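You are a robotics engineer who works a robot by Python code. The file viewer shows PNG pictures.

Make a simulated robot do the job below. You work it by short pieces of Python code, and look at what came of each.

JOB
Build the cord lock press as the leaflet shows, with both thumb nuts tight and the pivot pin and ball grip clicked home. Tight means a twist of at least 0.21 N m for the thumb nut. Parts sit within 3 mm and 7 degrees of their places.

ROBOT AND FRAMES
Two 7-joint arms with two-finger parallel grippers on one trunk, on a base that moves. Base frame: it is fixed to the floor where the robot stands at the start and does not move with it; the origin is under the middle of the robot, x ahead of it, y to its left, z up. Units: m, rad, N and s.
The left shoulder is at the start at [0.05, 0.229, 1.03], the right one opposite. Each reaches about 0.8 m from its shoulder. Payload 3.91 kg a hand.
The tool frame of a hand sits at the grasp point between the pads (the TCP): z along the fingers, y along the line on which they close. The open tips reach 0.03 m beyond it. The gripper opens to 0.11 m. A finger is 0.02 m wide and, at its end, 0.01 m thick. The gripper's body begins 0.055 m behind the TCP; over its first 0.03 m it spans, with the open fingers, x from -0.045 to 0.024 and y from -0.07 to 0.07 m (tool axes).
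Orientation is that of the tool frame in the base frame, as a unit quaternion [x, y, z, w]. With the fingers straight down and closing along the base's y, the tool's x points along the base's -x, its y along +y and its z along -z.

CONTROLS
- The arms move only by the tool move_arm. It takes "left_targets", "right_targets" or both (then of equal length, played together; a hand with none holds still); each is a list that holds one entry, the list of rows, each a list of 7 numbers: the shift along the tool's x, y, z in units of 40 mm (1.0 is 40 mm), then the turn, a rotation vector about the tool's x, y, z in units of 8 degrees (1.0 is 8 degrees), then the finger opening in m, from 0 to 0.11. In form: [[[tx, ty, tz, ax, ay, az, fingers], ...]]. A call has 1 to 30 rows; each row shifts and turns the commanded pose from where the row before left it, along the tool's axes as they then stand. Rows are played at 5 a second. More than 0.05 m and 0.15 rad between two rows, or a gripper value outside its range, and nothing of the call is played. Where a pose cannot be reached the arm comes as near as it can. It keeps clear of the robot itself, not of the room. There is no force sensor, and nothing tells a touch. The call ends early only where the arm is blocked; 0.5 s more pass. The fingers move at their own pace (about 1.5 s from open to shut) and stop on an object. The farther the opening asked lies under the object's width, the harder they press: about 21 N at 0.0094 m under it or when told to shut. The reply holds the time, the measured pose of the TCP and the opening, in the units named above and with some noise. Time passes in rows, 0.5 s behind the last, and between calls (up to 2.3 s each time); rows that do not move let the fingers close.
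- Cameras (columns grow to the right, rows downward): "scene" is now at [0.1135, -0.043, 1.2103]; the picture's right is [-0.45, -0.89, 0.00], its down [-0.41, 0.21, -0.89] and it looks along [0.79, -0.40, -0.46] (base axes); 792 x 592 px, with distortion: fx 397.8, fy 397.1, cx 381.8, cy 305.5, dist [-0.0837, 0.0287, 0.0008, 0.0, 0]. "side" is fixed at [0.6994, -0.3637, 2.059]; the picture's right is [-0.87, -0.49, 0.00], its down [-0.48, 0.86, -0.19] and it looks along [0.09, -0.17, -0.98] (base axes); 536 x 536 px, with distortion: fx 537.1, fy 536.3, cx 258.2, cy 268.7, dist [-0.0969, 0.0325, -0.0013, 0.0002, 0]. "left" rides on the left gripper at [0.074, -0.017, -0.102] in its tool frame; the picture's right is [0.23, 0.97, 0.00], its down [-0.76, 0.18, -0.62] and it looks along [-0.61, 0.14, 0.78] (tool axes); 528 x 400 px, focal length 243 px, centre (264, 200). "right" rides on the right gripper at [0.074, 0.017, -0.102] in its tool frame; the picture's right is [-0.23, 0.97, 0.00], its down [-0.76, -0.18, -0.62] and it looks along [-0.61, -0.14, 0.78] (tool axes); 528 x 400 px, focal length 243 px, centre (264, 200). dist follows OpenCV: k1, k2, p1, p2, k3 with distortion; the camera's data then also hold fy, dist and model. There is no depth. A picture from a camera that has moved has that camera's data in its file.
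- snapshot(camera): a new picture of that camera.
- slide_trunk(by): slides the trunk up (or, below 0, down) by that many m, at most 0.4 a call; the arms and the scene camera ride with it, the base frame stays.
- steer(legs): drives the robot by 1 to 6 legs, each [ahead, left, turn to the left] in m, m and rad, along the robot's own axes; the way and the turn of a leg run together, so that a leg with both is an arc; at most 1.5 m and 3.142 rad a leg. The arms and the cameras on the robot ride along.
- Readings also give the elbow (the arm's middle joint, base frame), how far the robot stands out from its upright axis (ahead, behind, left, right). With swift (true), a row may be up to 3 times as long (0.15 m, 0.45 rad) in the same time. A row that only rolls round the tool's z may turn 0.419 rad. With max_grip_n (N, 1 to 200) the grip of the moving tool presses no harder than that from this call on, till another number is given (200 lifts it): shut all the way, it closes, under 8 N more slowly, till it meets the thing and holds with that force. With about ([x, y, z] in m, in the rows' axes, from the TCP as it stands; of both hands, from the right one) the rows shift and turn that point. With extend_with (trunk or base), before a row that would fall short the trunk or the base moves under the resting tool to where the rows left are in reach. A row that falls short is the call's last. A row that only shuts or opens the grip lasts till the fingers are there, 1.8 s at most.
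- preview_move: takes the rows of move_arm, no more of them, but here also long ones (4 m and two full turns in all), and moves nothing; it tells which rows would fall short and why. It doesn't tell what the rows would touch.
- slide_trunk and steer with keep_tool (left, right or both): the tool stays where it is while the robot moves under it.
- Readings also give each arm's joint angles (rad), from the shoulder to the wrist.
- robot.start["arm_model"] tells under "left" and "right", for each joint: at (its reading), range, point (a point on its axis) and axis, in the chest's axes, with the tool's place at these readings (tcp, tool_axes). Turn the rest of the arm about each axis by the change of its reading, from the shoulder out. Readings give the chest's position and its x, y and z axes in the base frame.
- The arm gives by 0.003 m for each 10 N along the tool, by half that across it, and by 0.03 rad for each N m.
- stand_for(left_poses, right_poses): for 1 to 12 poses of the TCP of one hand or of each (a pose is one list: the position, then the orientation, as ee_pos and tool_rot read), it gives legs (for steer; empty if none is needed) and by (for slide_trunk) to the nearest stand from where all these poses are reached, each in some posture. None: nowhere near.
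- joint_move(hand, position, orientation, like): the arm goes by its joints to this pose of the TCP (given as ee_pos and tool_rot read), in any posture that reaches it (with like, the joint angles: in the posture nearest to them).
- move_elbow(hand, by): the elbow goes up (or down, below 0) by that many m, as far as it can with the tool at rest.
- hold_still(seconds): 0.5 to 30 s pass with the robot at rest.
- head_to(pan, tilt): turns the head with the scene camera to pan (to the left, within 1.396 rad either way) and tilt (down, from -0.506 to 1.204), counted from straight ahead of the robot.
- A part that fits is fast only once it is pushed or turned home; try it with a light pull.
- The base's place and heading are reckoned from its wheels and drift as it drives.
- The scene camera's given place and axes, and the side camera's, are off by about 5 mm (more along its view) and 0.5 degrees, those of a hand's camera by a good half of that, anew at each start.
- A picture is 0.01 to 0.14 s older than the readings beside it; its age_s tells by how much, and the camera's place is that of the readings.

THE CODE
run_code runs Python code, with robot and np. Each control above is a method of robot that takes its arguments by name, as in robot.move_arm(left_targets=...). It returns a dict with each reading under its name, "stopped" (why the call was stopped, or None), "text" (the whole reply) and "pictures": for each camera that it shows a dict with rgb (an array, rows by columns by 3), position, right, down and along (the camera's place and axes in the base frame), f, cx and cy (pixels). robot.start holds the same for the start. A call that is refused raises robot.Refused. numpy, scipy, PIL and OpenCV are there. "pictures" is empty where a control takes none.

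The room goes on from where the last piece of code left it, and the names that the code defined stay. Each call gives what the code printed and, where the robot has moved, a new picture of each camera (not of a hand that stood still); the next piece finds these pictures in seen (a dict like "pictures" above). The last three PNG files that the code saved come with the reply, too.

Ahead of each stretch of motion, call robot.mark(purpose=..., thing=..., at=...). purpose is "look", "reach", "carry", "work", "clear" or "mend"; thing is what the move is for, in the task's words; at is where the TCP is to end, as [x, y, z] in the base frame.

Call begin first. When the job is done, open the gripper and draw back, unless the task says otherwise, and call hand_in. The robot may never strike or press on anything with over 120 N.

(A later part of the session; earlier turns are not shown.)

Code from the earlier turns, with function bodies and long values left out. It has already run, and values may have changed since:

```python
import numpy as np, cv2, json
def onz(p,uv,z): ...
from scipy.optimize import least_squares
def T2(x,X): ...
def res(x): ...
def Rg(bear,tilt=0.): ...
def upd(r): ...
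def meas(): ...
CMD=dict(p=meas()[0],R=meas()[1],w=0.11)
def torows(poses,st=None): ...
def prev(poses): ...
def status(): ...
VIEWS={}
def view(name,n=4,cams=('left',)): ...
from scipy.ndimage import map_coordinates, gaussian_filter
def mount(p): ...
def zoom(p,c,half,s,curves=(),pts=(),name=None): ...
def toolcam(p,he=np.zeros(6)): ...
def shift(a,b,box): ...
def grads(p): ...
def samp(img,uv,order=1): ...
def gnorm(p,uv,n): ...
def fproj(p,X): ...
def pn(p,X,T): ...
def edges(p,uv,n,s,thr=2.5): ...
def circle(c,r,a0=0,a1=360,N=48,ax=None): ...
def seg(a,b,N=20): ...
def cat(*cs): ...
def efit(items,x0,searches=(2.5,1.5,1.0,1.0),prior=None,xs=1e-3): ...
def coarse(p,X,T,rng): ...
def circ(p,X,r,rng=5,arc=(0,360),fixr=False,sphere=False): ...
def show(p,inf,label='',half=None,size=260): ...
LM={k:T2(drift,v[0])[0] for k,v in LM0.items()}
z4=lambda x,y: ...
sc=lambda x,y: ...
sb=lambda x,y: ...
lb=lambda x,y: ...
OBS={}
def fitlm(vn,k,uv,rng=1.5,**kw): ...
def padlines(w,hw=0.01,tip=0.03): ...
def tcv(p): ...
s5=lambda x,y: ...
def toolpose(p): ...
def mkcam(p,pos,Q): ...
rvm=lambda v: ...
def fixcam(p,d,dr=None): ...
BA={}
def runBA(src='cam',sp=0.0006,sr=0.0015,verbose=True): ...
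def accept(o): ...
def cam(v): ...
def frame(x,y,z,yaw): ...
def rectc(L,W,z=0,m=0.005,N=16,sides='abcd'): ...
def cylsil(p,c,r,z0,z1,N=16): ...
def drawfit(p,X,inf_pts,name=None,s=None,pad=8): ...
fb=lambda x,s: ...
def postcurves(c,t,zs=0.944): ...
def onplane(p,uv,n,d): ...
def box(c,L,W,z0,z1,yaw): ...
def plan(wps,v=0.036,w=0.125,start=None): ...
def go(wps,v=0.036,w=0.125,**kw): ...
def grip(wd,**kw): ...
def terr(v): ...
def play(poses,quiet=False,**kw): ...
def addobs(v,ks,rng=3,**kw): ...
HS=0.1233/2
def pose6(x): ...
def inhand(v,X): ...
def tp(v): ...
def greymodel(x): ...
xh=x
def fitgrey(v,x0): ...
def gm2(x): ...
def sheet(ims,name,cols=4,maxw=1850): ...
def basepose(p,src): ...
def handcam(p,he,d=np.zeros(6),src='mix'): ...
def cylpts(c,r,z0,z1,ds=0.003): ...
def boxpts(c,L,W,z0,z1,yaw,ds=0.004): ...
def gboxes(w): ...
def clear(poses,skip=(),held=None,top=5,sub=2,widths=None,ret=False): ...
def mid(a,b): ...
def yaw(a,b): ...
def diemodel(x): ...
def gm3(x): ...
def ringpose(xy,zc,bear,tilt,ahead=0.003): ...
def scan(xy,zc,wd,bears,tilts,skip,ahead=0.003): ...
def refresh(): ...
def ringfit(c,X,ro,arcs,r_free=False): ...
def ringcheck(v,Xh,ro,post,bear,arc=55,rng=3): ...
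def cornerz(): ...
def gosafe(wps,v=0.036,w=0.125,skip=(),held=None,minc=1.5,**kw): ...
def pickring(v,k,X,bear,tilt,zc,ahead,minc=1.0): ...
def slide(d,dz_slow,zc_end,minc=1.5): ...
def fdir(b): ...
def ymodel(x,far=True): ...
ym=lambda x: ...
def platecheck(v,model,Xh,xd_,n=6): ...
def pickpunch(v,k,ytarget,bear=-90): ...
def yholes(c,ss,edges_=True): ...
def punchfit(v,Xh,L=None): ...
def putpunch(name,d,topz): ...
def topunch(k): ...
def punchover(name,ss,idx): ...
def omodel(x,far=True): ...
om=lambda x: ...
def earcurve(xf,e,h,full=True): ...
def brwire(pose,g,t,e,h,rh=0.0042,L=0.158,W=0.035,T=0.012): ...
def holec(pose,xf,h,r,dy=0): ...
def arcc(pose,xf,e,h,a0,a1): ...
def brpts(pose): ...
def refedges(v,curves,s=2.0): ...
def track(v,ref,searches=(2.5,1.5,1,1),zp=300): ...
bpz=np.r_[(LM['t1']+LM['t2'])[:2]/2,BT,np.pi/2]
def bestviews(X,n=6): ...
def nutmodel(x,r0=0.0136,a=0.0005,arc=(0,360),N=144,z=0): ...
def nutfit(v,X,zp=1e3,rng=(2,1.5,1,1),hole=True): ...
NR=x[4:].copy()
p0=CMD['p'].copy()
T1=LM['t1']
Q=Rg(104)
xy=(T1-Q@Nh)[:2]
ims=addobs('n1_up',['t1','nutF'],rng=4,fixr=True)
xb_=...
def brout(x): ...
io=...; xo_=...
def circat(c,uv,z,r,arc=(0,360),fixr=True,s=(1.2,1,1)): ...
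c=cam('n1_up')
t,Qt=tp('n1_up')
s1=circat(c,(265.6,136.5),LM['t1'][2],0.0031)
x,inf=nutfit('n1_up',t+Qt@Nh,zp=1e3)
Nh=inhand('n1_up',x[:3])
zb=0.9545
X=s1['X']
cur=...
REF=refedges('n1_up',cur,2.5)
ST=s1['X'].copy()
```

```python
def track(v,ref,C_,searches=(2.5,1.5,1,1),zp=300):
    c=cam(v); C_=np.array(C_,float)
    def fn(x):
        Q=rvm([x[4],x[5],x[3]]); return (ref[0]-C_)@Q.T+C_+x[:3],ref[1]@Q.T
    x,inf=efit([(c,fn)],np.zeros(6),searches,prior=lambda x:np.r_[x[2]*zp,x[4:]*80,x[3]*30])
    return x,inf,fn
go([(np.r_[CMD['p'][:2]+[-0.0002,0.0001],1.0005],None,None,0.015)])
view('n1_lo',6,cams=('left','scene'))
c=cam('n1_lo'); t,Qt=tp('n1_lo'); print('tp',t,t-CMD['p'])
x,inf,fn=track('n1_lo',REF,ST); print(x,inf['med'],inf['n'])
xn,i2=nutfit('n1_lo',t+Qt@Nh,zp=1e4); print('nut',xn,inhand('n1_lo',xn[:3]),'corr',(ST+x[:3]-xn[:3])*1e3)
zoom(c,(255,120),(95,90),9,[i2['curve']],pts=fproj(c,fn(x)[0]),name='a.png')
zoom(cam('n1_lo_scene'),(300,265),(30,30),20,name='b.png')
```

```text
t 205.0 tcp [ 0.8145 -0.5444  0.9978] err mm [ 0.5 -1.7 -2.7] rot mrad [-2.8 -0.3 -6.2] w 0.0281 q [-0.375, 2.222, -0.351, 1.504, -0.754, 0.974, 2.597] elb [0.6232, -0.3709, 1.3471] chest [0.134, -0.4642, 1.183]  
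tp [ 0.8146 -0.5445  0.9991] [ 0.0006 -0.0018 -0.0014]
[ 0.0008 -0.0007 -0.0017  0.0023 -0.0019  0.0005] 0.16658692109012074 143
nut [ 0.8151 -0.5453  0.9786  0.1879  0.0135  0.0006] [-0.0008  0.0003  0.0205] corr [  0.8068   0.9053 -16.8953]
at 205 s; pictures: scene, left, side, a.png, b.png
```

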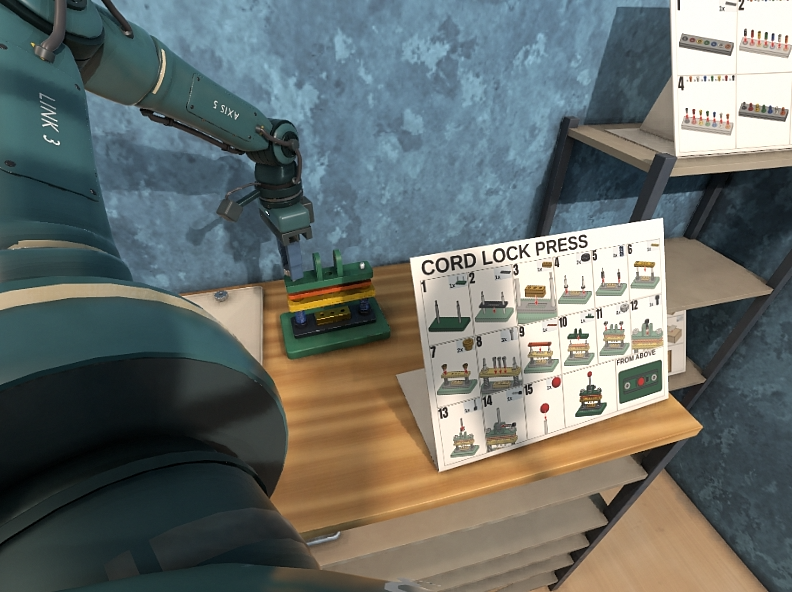

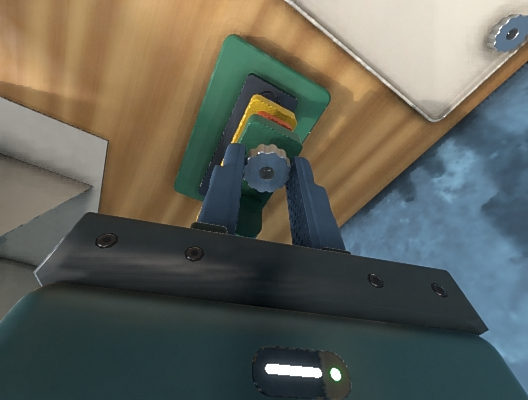

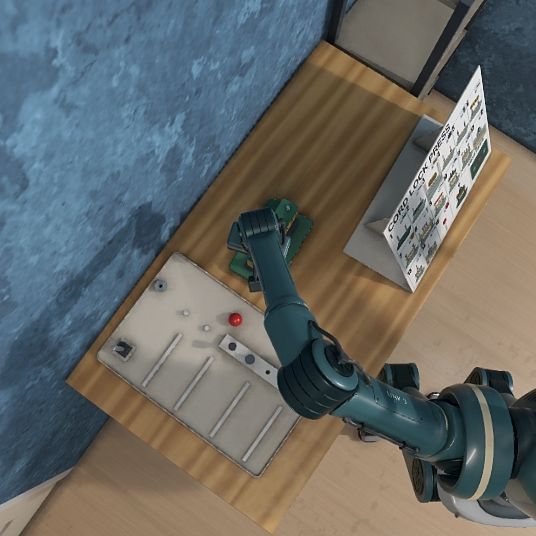

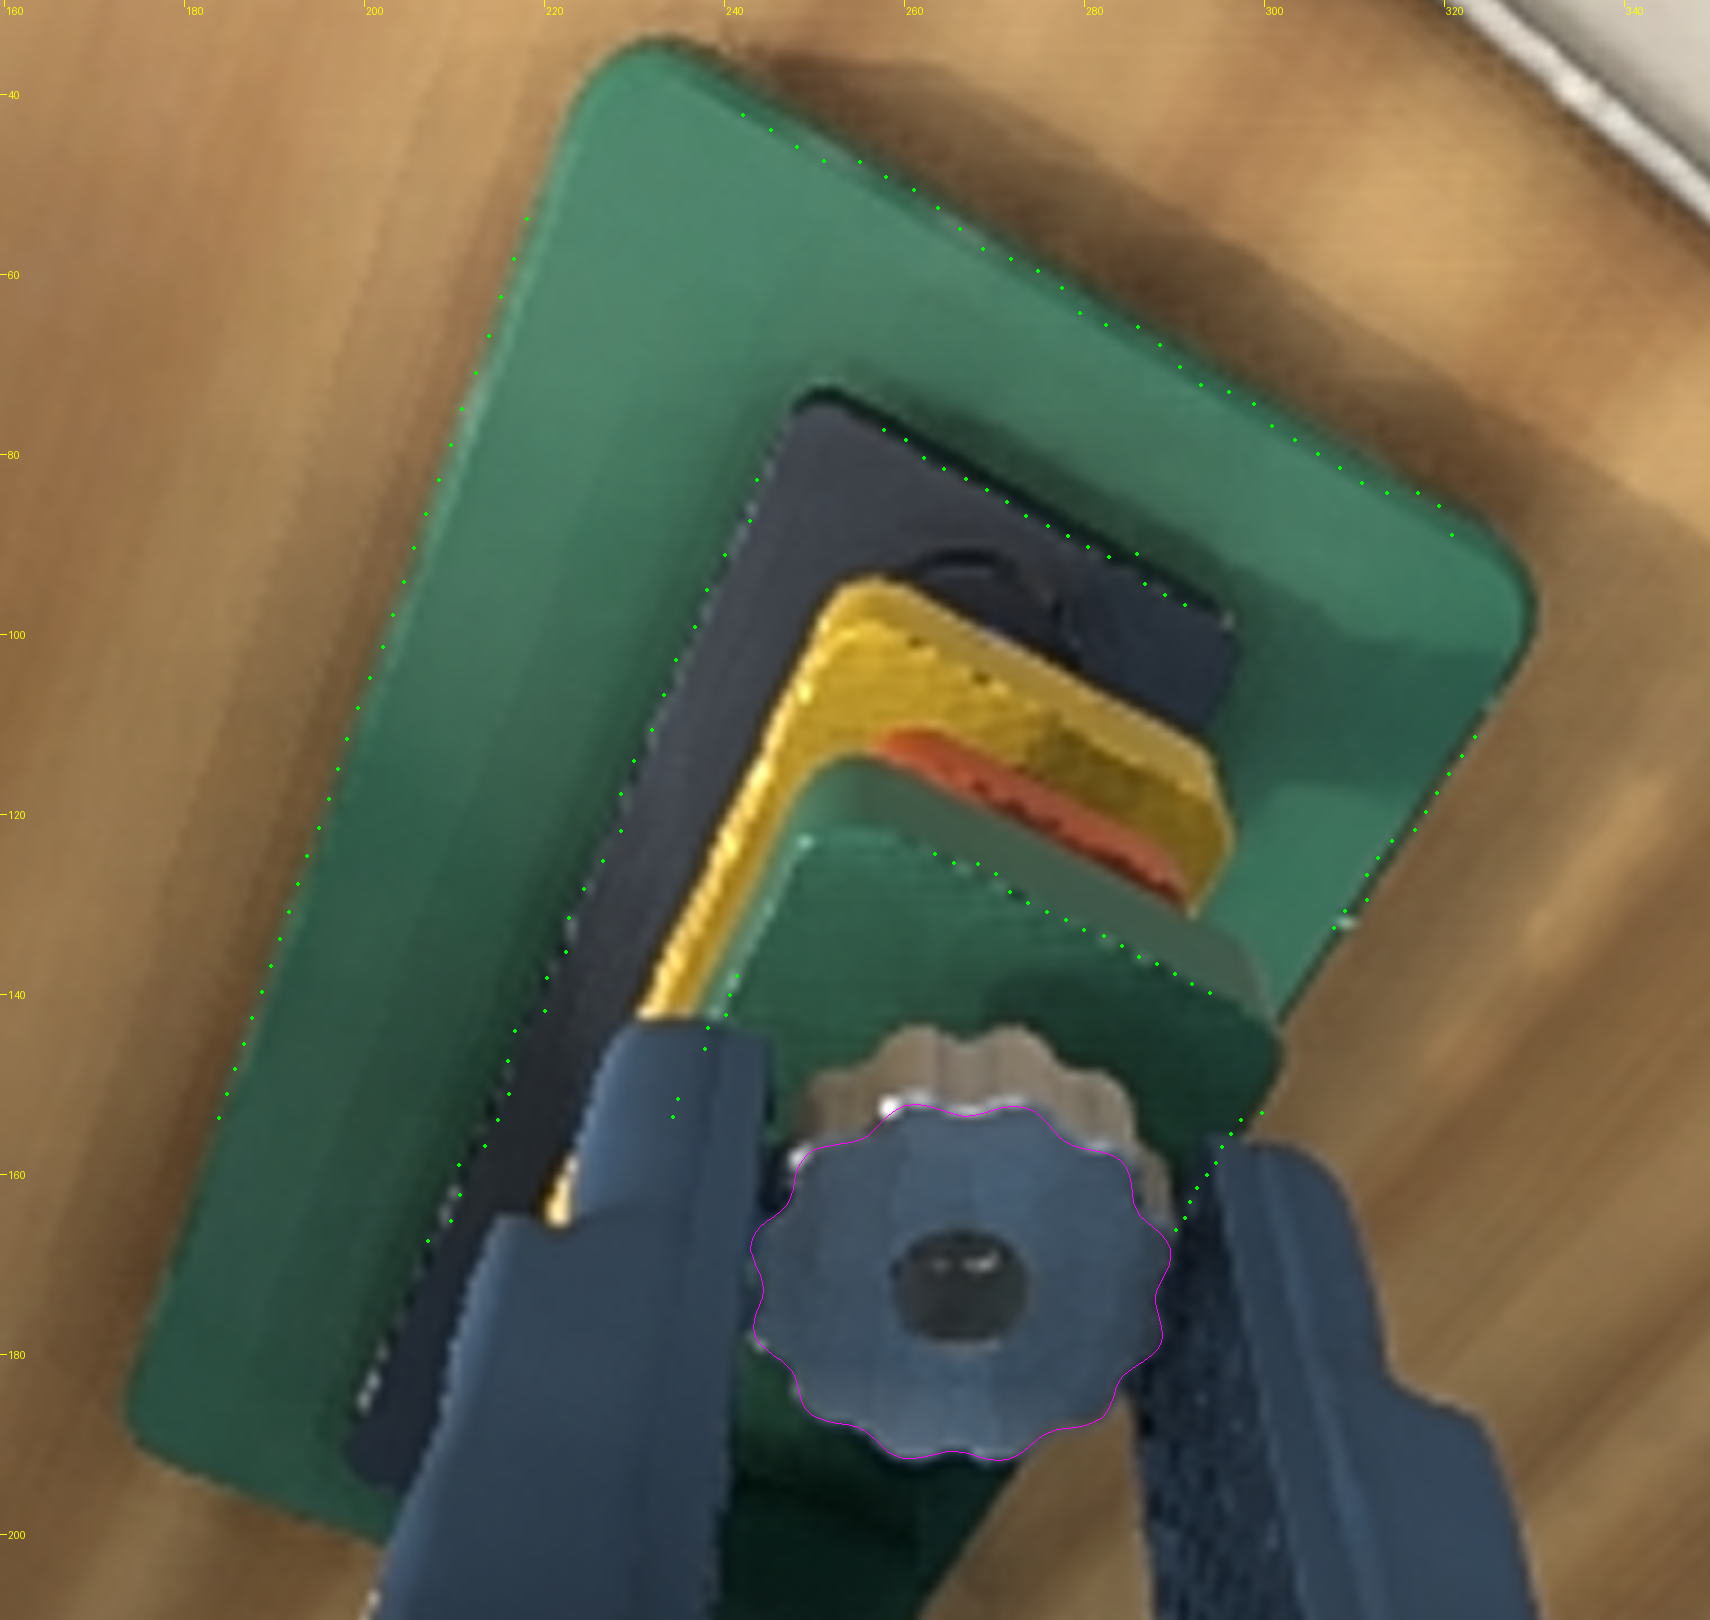

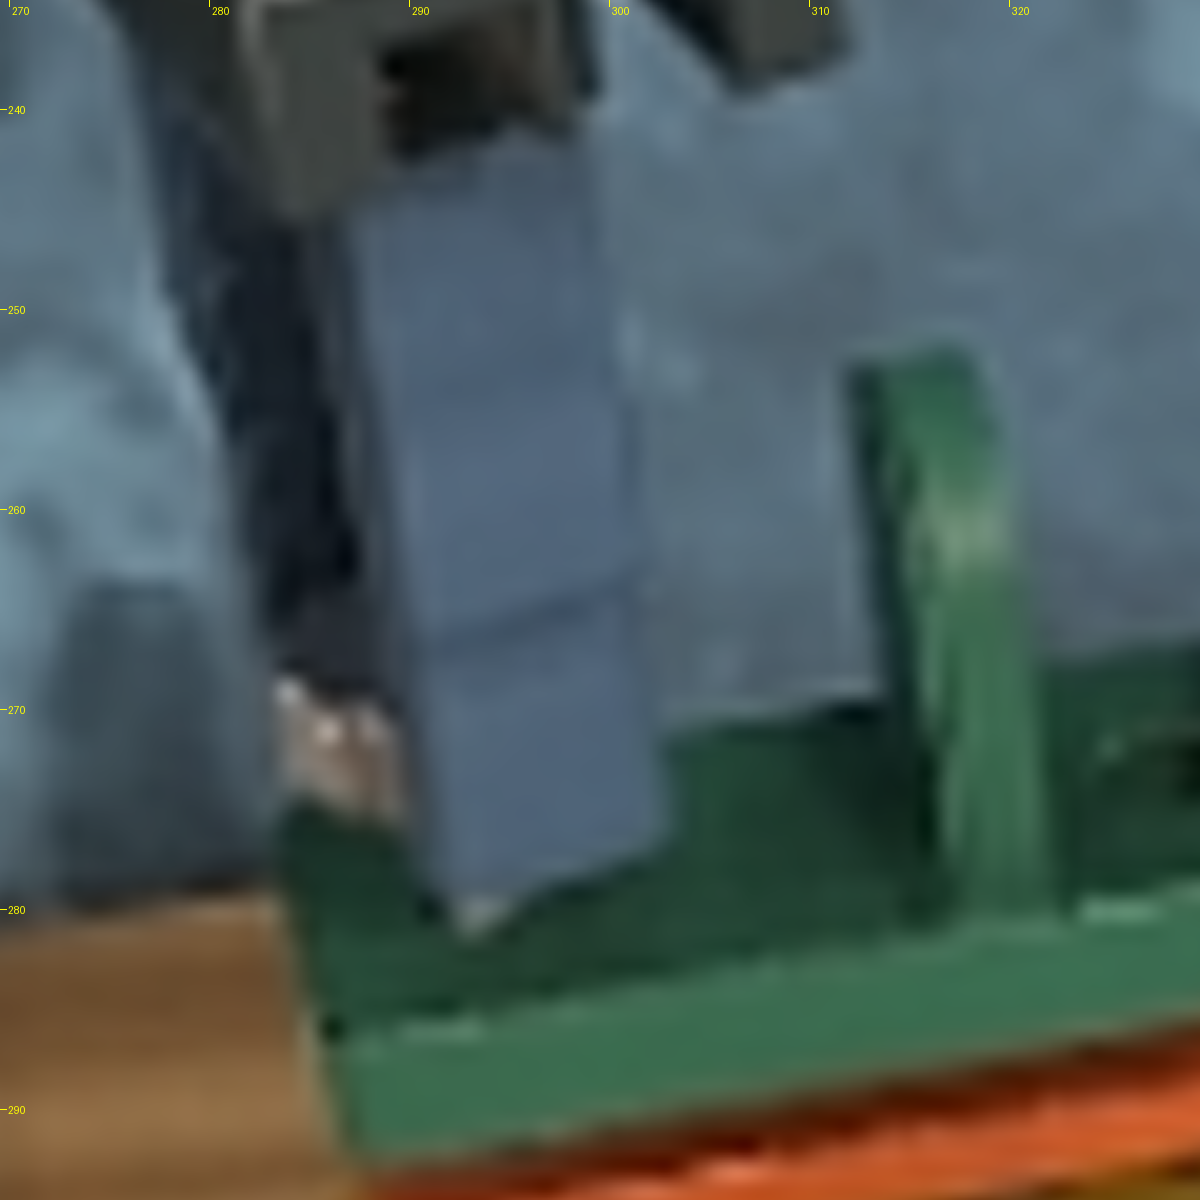

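```python
xy=CMD['p'][:2]+[0.0007,0.0007]
go([(np.r_[xy,0.9985],None,None,0.003),(np.r_[xy,0.9945],None,None,0.003)])
def nutstate(v,ref=None,C_=None):
    global Nh
    c=cam(v); t,Qt=tp(v); xn,i2=nutfit(v,t+Qt@Nh,zp=3e2)
    h=inhand(v,xn[:3]); ph=np.degrees(xn[3]-np.arctan2(Qt[1,0],Qt[0,0]))%30
    print(v,'tp-cmd',np.round((t-CMD['p'])*1e3,1),'nut',np.round(xn[:3],4),'inhand',np.round(h*1e3,1),'phase hand',round(ph,1),'world',round(np.degrees(xn[3])%30,1),'med',round(i2['med'],2))
    im=None
    if ref is not None:
        x,inf,fn=track(v,ref,C_); print('  track',np.round(x*1e3,1),round(inf['med'],2),'stud-nut mm',np.round((C_+x[:3]-xn[:3])*1e3,1)); im=zoom(c,(255,120),(95,90),5,[i2['curve']],pts=fproj(c,fn(x)[0]))
    else: im=zoom(c,(264,160),(60,60),7,[i2['curve']])
    return xn,h,im
view('n1_t',6,cams=('left','scene'))
xn,h,im=nutstate('n1_t',REF,ST)
sheet([im,zoom(cam('n1_t_scene'),(300,265),(30,30),15)],'a.png')
```

```text
t 206.0 tcp [ 0.8153 -0.5439  0.9935] err mm [ 0.6 -1.9 -1. ] rot mrad [-4.  -1.9 -6.2] w 0.0281 q [-0.386, 2.215, -0.349, 1.501, -0.757, 0.962, 2.595] elb [0.6242, -0.3697, 1.3406] chest [0.1342, -0.4645, 1.183]  
n1_t tp-cmd [ 1.  -1.6 -0.4] nut [ 0.8163 -0.5446  0.9733] inhand [-1.   0.3 20.8] phase hand 26.8 world 10.5 med 0.24
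  track [ 0.6 -0.2 -0.9  0.  -0.  -1. ] 0.18 stud-nut mm [ -0.6   0.7 -10.8]
at 206 s; pictures: scene, left, side, a.png
```

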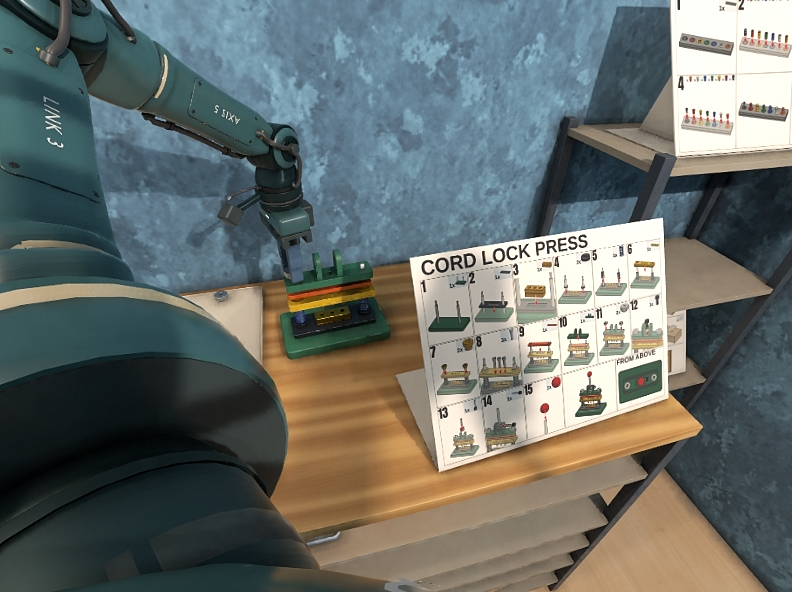

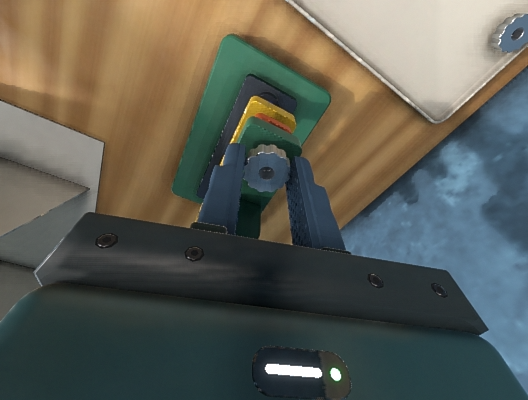

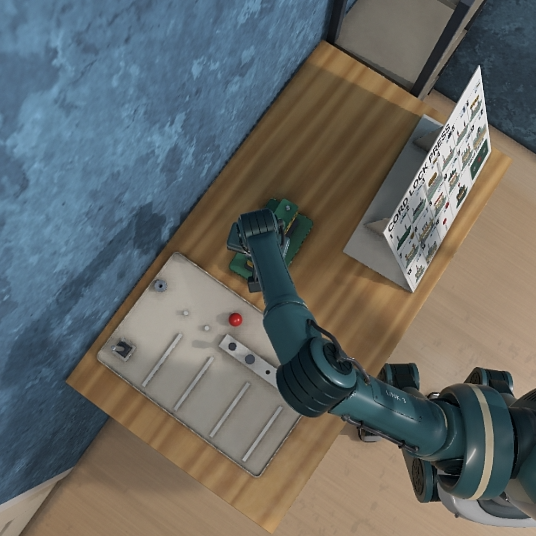

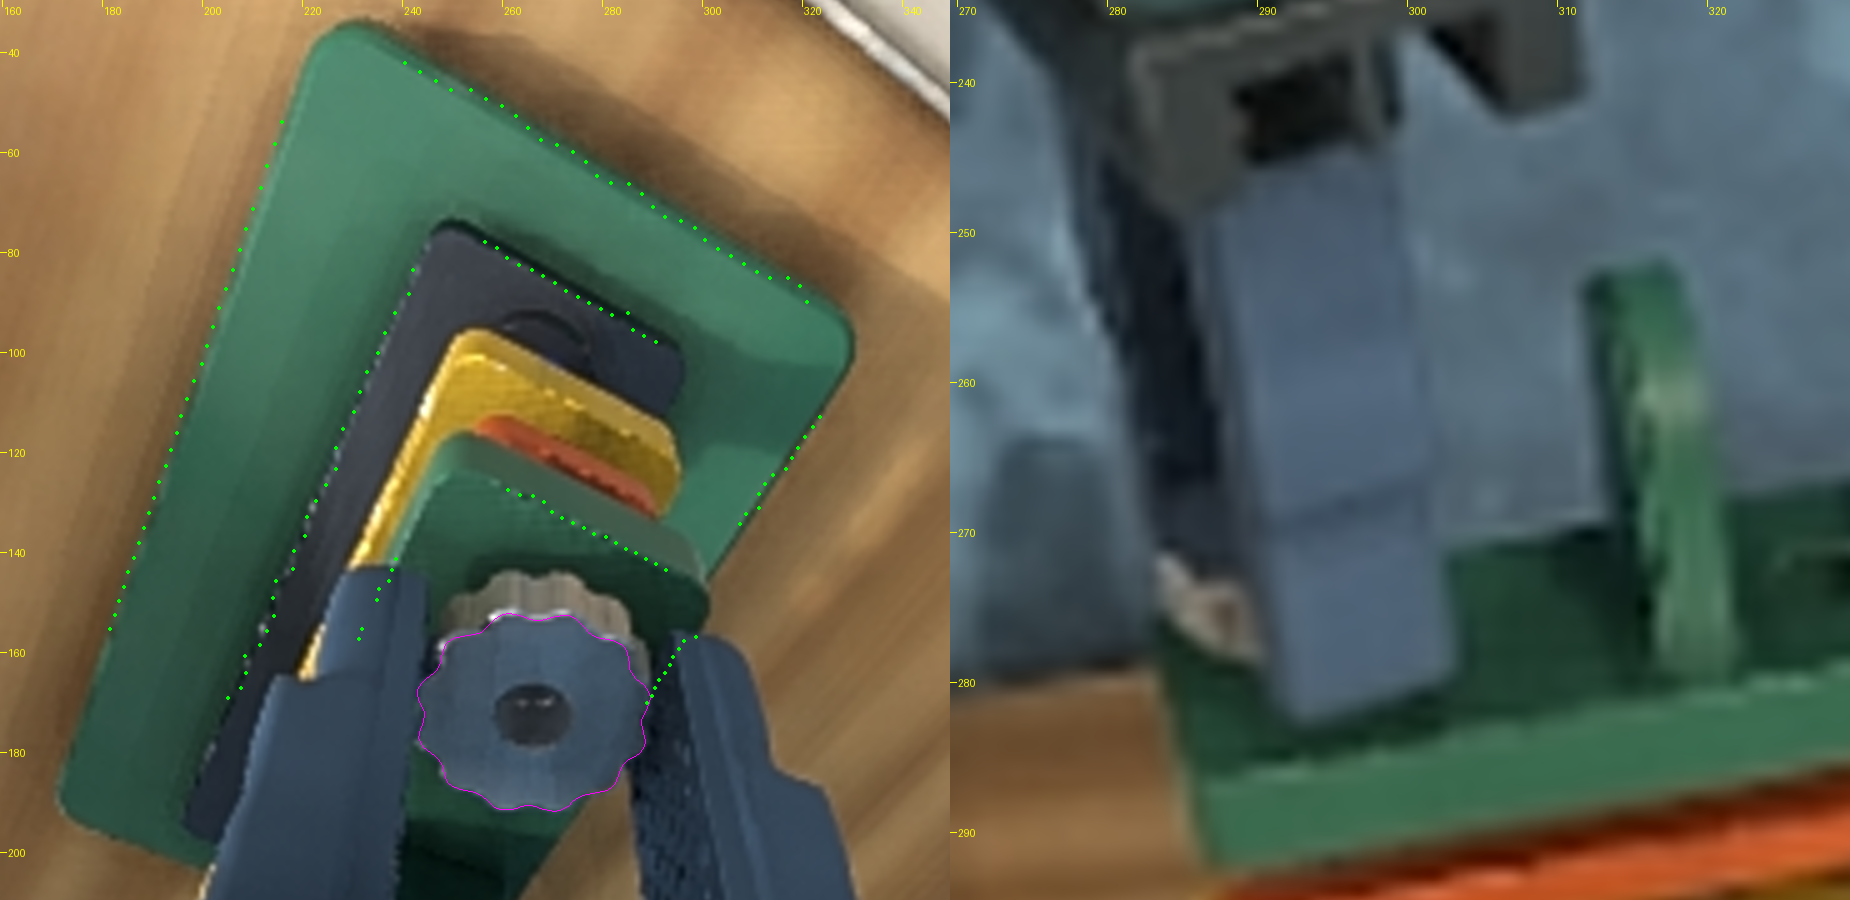

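```python
def imshift(a,b,bx,init=(0,0),aff=False):
    A=cv2.GaussianBlur(VIEWS[a]['rgb'].astype(np.float32),(0,0),0.7); B=cv2.GaussianBlur(VIEWS[b]['rgb'].astype(np.float32),(0,0),0.7)
    v_,u_=np.mgrid[bx[1]:bx[3],bx[0]:bx[2]].astype(float); T=A[bx[1]:bx[3],bx[0]:bx[2]]
    def res(x):
        S=np.stack([map_coordinates(B[...,k],[v_+x[1],u_+x[0]],order=1) for k in range(3)],-1)
        return (S*x[2]+x[3]-T).ravel()
    o=least_squares(res,[*init,1,0],loss='soft_l1',f_scale=4,diff_step=None,x_scale=[1,1,.1,10]); return o.x[:2],np.median(np.abs(o.fun))
def handtravel(a,b,bx,X,init=(0,0)):
    s,m=imshift(a+'_scene',b+'_scene',bx,init); s0,m0=imshift(a+'_scene',b+'_scene',(335,285,392,350))
    c=cam(a+'_scene'); J=np.stack([(fproj(c,X+d*1e-3)-fproj(c,X))[0] for d in np.eye(3)],1)
    yz=np.linalg.solve(J[:,1:],s-s0); print(a,b,'shift',s,m,'static',s0,m0,'dy,dz mm (dx=0)',yz,'J',J.round(2).tolist()); return yz
handtravel('n1_lo','n1_t',(272,205,308,242),np.array([0.815,-0.544,1.07]),(0,3))
handtravel('n1_up','n1_lo',(268,185,304,222),np.array([0.815,-0.544,1.10]),(4,20))
```

```text
n1_lo n1_t shift [0.2627 3.5633] 2.1222756885808494 static [-0.0986 -0.0148] 0.551613844325022 dy,dz mm (dx=0) [ 0.2842 -6.1241] J [[-0.07, -0.64, -0.09], [-0.26, 0.09, -0.58]]
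n1_up n1_lo shift [ 4.0784 22.1683] 2.953468719410864 static [0.0093 0.004 ] 0.4573315465533092 dy,dz mm (dx=0) [ -1.087  -36.3431] J [[-0.07, -0.66, -0.09], [-0.25, 0.09, -0.61]]
at 206 s; pictures: none, as the robot has not moved
```

```python
xy=CMD['p'][:2]+[-0.0004,0.0005]
go([(np.r_[xy,0.9915],None,None,0.002)])
view('n1_t2',6,cams=('left','scene'))
xn,h,im=nutstate('n1_t2',REF,ST)
handtravel('n1_t','n1_t2',(272,208,308,245),np.array([0.815,-0.544,1.065]),(0,1))
sheet([im,zoom(cam('n1_t2_scene'),(300,265),(30,30),15)],'a.png')
```

```text
t 206.9 tcp [ 0.8152 -0.5439  0.9935] err mm [ 0.9 -2.4  2. ] rot mrad [-5.3 -3.5 -6.2] w 0.0281 q [-0.391, 2.213, -0.347, 1.497, -0.757, 0.962, 2.595] elb [0.6254, -0.3712, 1.3437] chest [0.1335, -0.4642, 1.1831]  
n1_t2 tp-cmd [ 1.3 -1.9  1.6] nut [ 0.8161 -0.5444  0.9724] inhand [-0.9  0.3 20.7] phase hand 27.1 world 10.7 med 0.26
  track [ 0.6 -0.2 -1.7  0.7  1.2  0.5] 0.15 stud-nut mm [ -0.4   0.5 -10.7]
n1_t n1_t2 shift [0.2361 0.3359] 1.2060422837900049 static [0.0981 0.1046] 0.5938091617004506 dy,dz mm (dx=0) [-0.1582 -0.4268] J [[-0.07, -0.63, -0.09], [-0.27, 0.09, -0.58]]
at 207 s; pictures: scene, side, a.png
```

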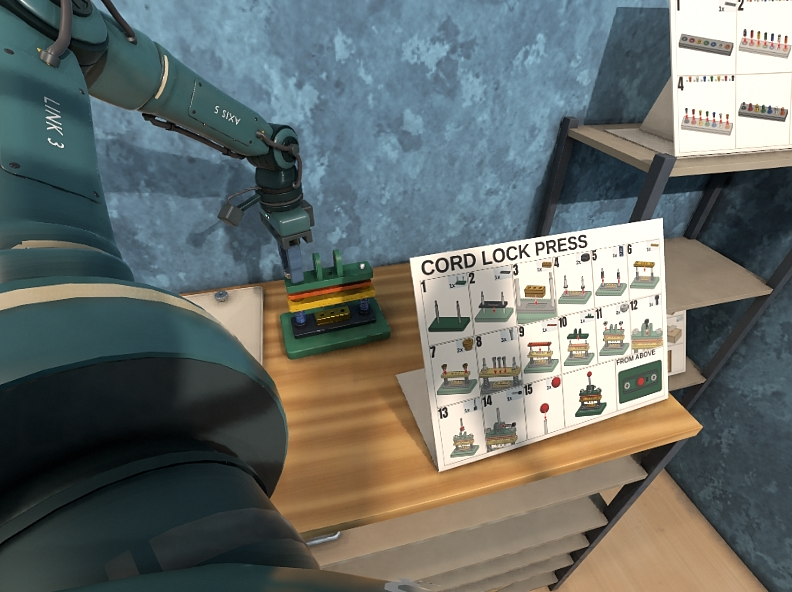

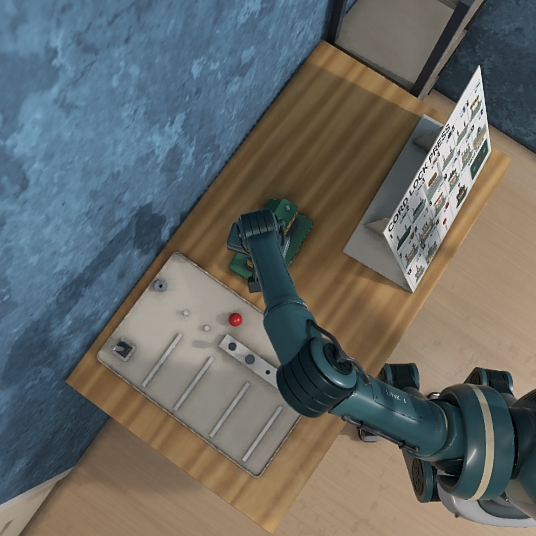

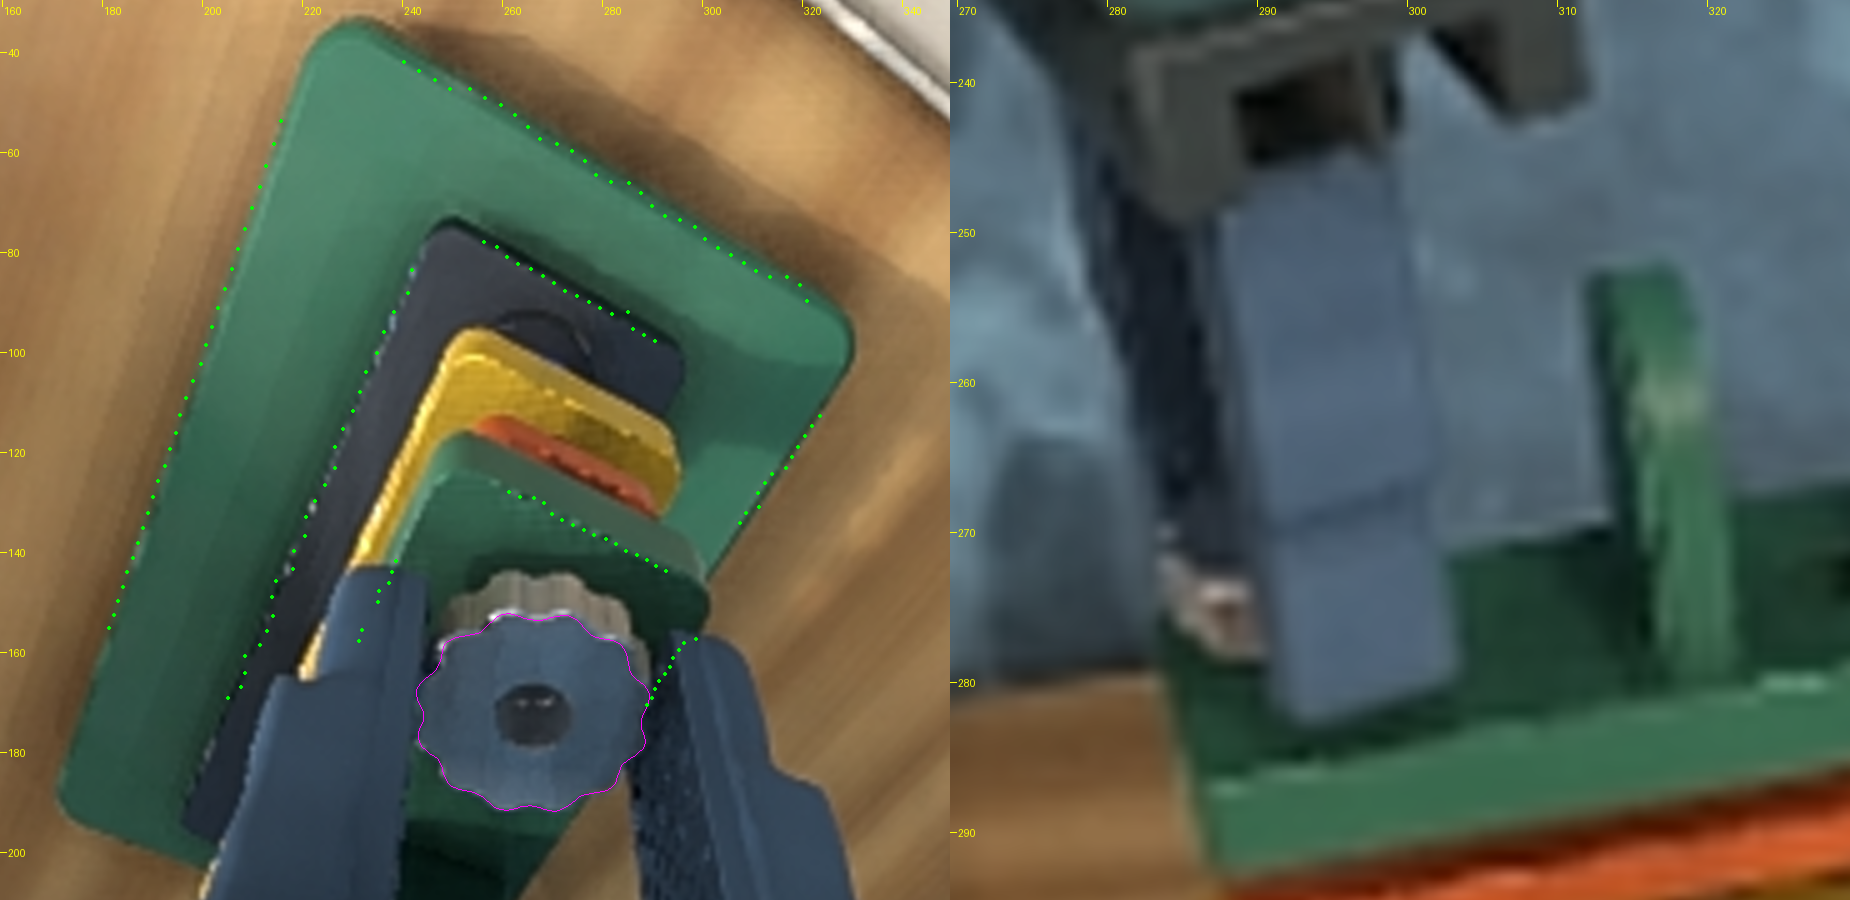

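```python
def bearing(Q=None):
    Q=CMD['R'] if Q is None else Q; return np.degrees(np.arctan2(Q[1,0],Q[0,0]))
def coneturn(deg,Xh,dz=0,step=8.3,dxy=(0,0)):
    """turn about the vertical through tool point Xh; deg>0 clockwise from above"""
    n=int(np.ceil(abs(deg)/step)); A=CMD['p']+CMD['R']@Xh; out=[]
    for i in range(1,n+1):
        Qz=rvm([0,0,-np.radians(deg)*i/n]); Q=Qz@CMD['R']; out.append((A-Q@Xh+np.r_[dxy,dz]*i/n,Q,CMD['w']))
    return out
robot.mark(purpose='work',thing='thumb nut',at=CMD['p'].tolist())
Nh=np.array([-0.0008,0.0003,0.0206])
ps=coneturn(166,Nh); print(prev(ps)['text']); clear(ps,widths=0.028)
play(ps)
view('n1_a',6,cams=('left','scene'))
xn,h,im=nutstate('n1_a')
c=cam('n1_a')
sheet([zoom(c,(264,130),(130,110),4,curves=[fproj(c,w_) for w_ in brwire(bpz,0.0135,0.009,0.0155,0.029)]),zoom(cam('n1_a_scene'),(305,265),(35,35),11)],'a.png')
print(imshift('n1_t2_scene','n1_a_scene',(335,285,392,350)),imshift('n1_t2_scene','n1_a_scene',(430,270,640,420)))
```

```text
every row is in reach
clear: [('bracket', 'fing+', np.float64(6.8), '30/40'), ('post1', 'tip+', np.float64(9.2), '37/40'), ('orange', 'tip+', np.float64(29.5), '16/40'), ('pu_a', 'tip+', np.float64(39.2), '31/40'), ('bu_a', 'tip+', np.float64(40.0), '10/40')]
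t 211.5 tcp [ 0.8162 -0.544   0.993 ] err mm [ 0.8 -1.2  1.5] rot mrad [ 0.7 -2.7 -1.8] w 0.0281 q [-0.232, 1.873, -0.099, 1.496, -1.239, 1.267, -0.079] elb [0.6458, -0.3117, 1.2651] chest [0.1334, -0.464, 1.183]  
n1_a tp-cmd [ 0.2 -0.8  1.1] nut [ 0.8153 -0.5434  0.9729] inhand [-0.4  0.3 19.8] phase hand 27.1 world 25.0 med 0.23
(array([ 0.008 , -0.0004]), np.float64(0.9620199137143679)) (array([ 0.0378, -0.0355]), np.float64(1.0410818936081654))
at 211 s; pictures: scene, left, side, a.png
```

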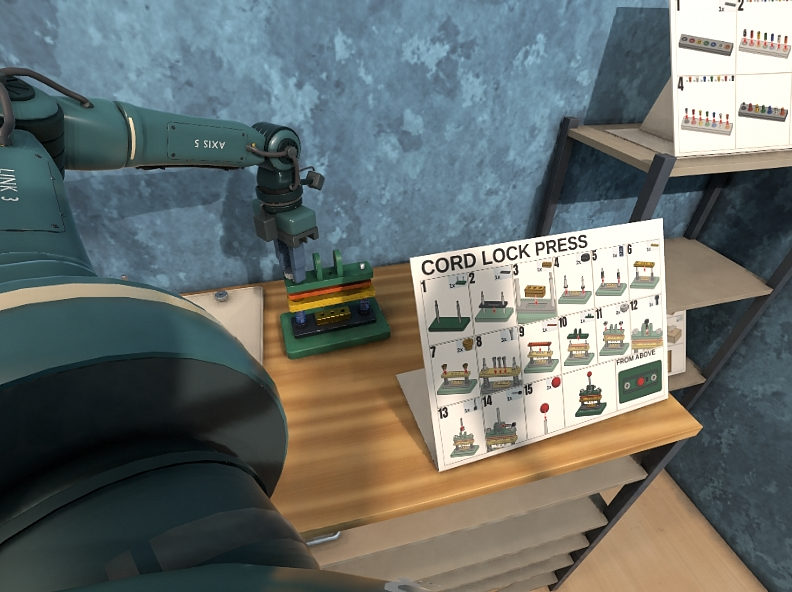

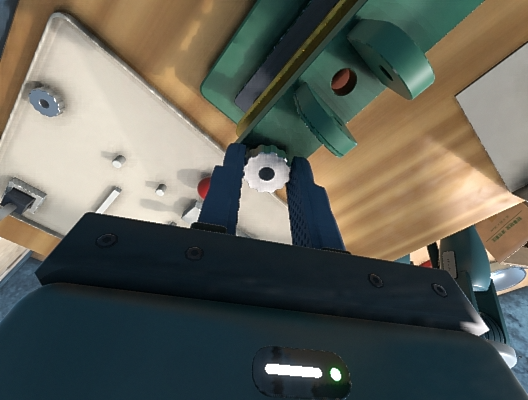

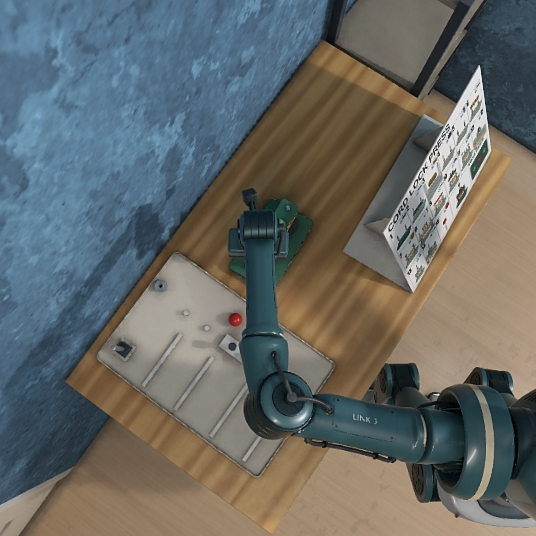

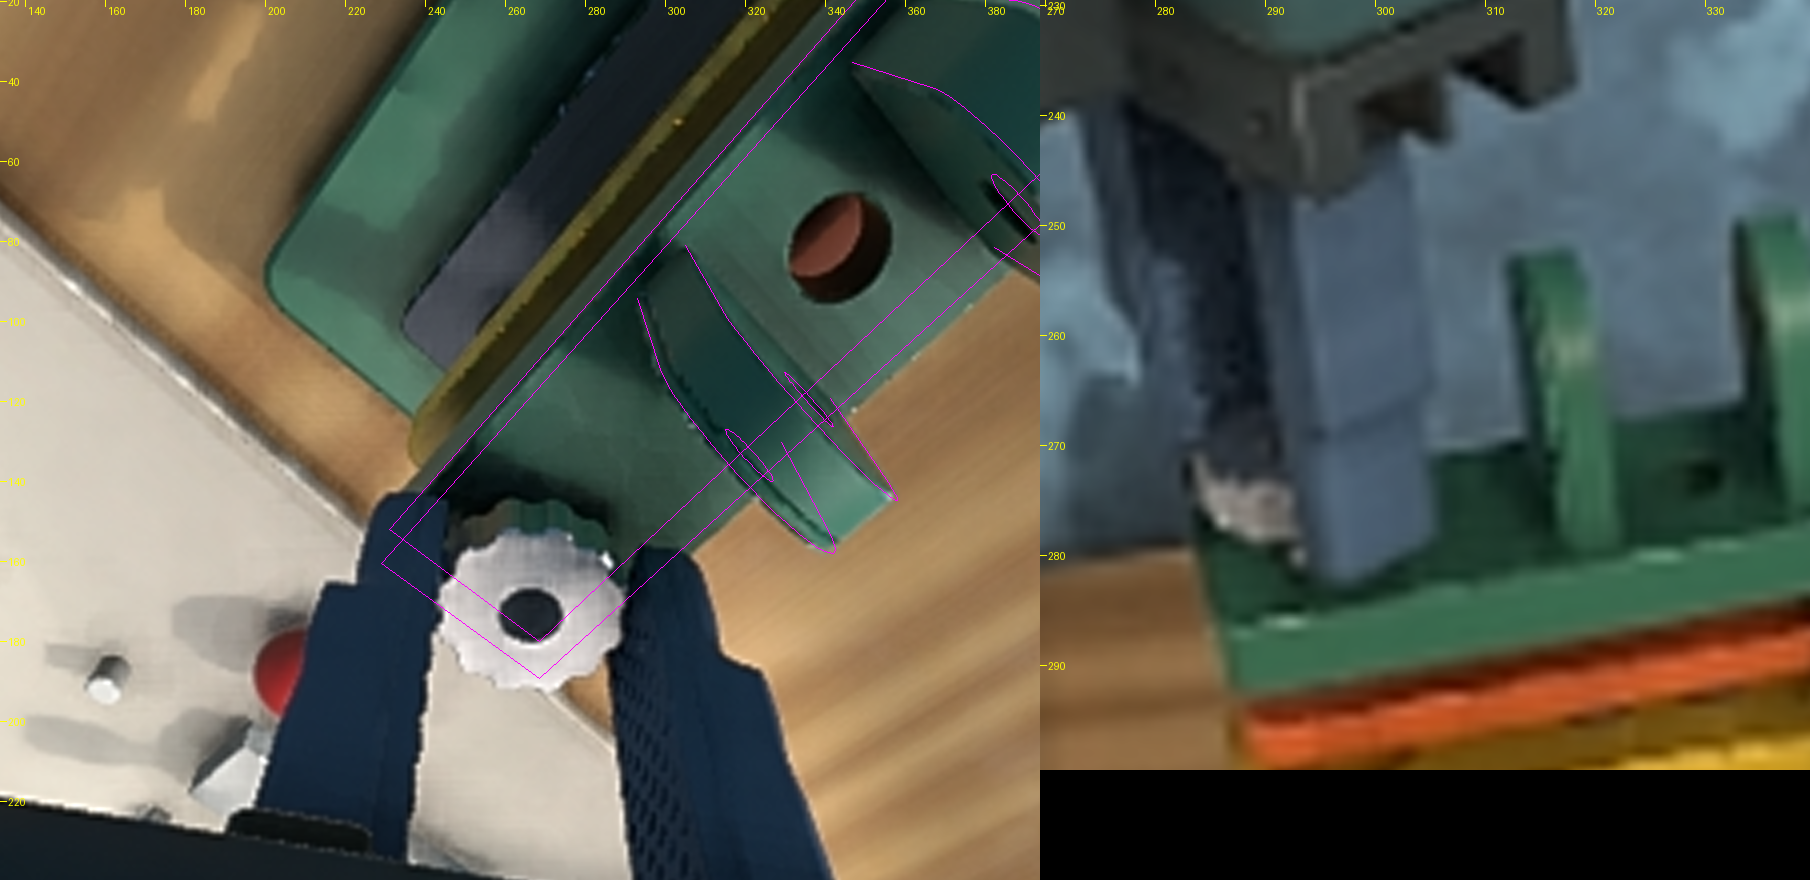

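```python
ps=coneturn(162,Nh); print(prev(ps)['text']); clear(ps,widths=0.028)
if 'every' in prev(ps)['text']: play(ps)
view('n1_b',6,cams=('left','scene'))
xn,h,im=nutstate('n1_b')
x,inf,fn=track('n1_b',REF,ST); print('track',np.round(x*1e3,1),inf['med'],(ST+x[:3]-xn[:3])*1e3)
c=cam('n1_b')
sheet([zoom(c,(264,130),(130,110),4,pts=fproj(c,fn(x)[0])),zoom(cam('n1_b_scene'),(305,265),(35,35),11)],'a.png')
print(imshift('n1_t2_scene','n1_b_scene',(335,285,392,350)),imshift('n1_t2_scene','n1_b_scene',(430,270,640,420)))
```

```text
every row is in reach
clear: [('bracket', 'fing-', np.float64(6.2), '25/40'), ('post1', 'tip+', np.float64(9.2), '6/40'), ('orange', 'tip+', np.float64(29.5), '3/40'), ('pu_a', 'tip-', np.float64(39.1), '23/40'), ('bu_a', 'tip-', np.float64(40.0), '27/40')]
t 215.9 tcp [ 0.8146 -0.5423  0.9925] err mm [ 0.6 -0.4  1. ] rot mrad [-9.3 -7.  -0.9] w 0.0281 q [-0.176, 1.712, 0.023, 1.503, -1.422, 1.417, -2.864] elb [0.6494, -0.2926, 1.2222] chest [0.1338, -0.4643, 1.183]  
n1_b tp-cmd [ 1.2 -1.   0.7] nut [ 0.8149 -0.5431  0.974 ] inhand [ 0.3 -0.3 18.3] phase hand 24.5 world 10.4 med 0.37
track [ 0.9  0.8 -0.6 -5.6 -5.4  6.4] 0.28078413713160233 [  1.1219   0.1137 -11.1466]
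(array([-0.216 , -0.0814]), np.float64(1.2368486200633484)) (array([-0.0257, -0.0804]), np.float64(1.394968784260712))
at 216 s; pictures: scene, left, side, a.png
```

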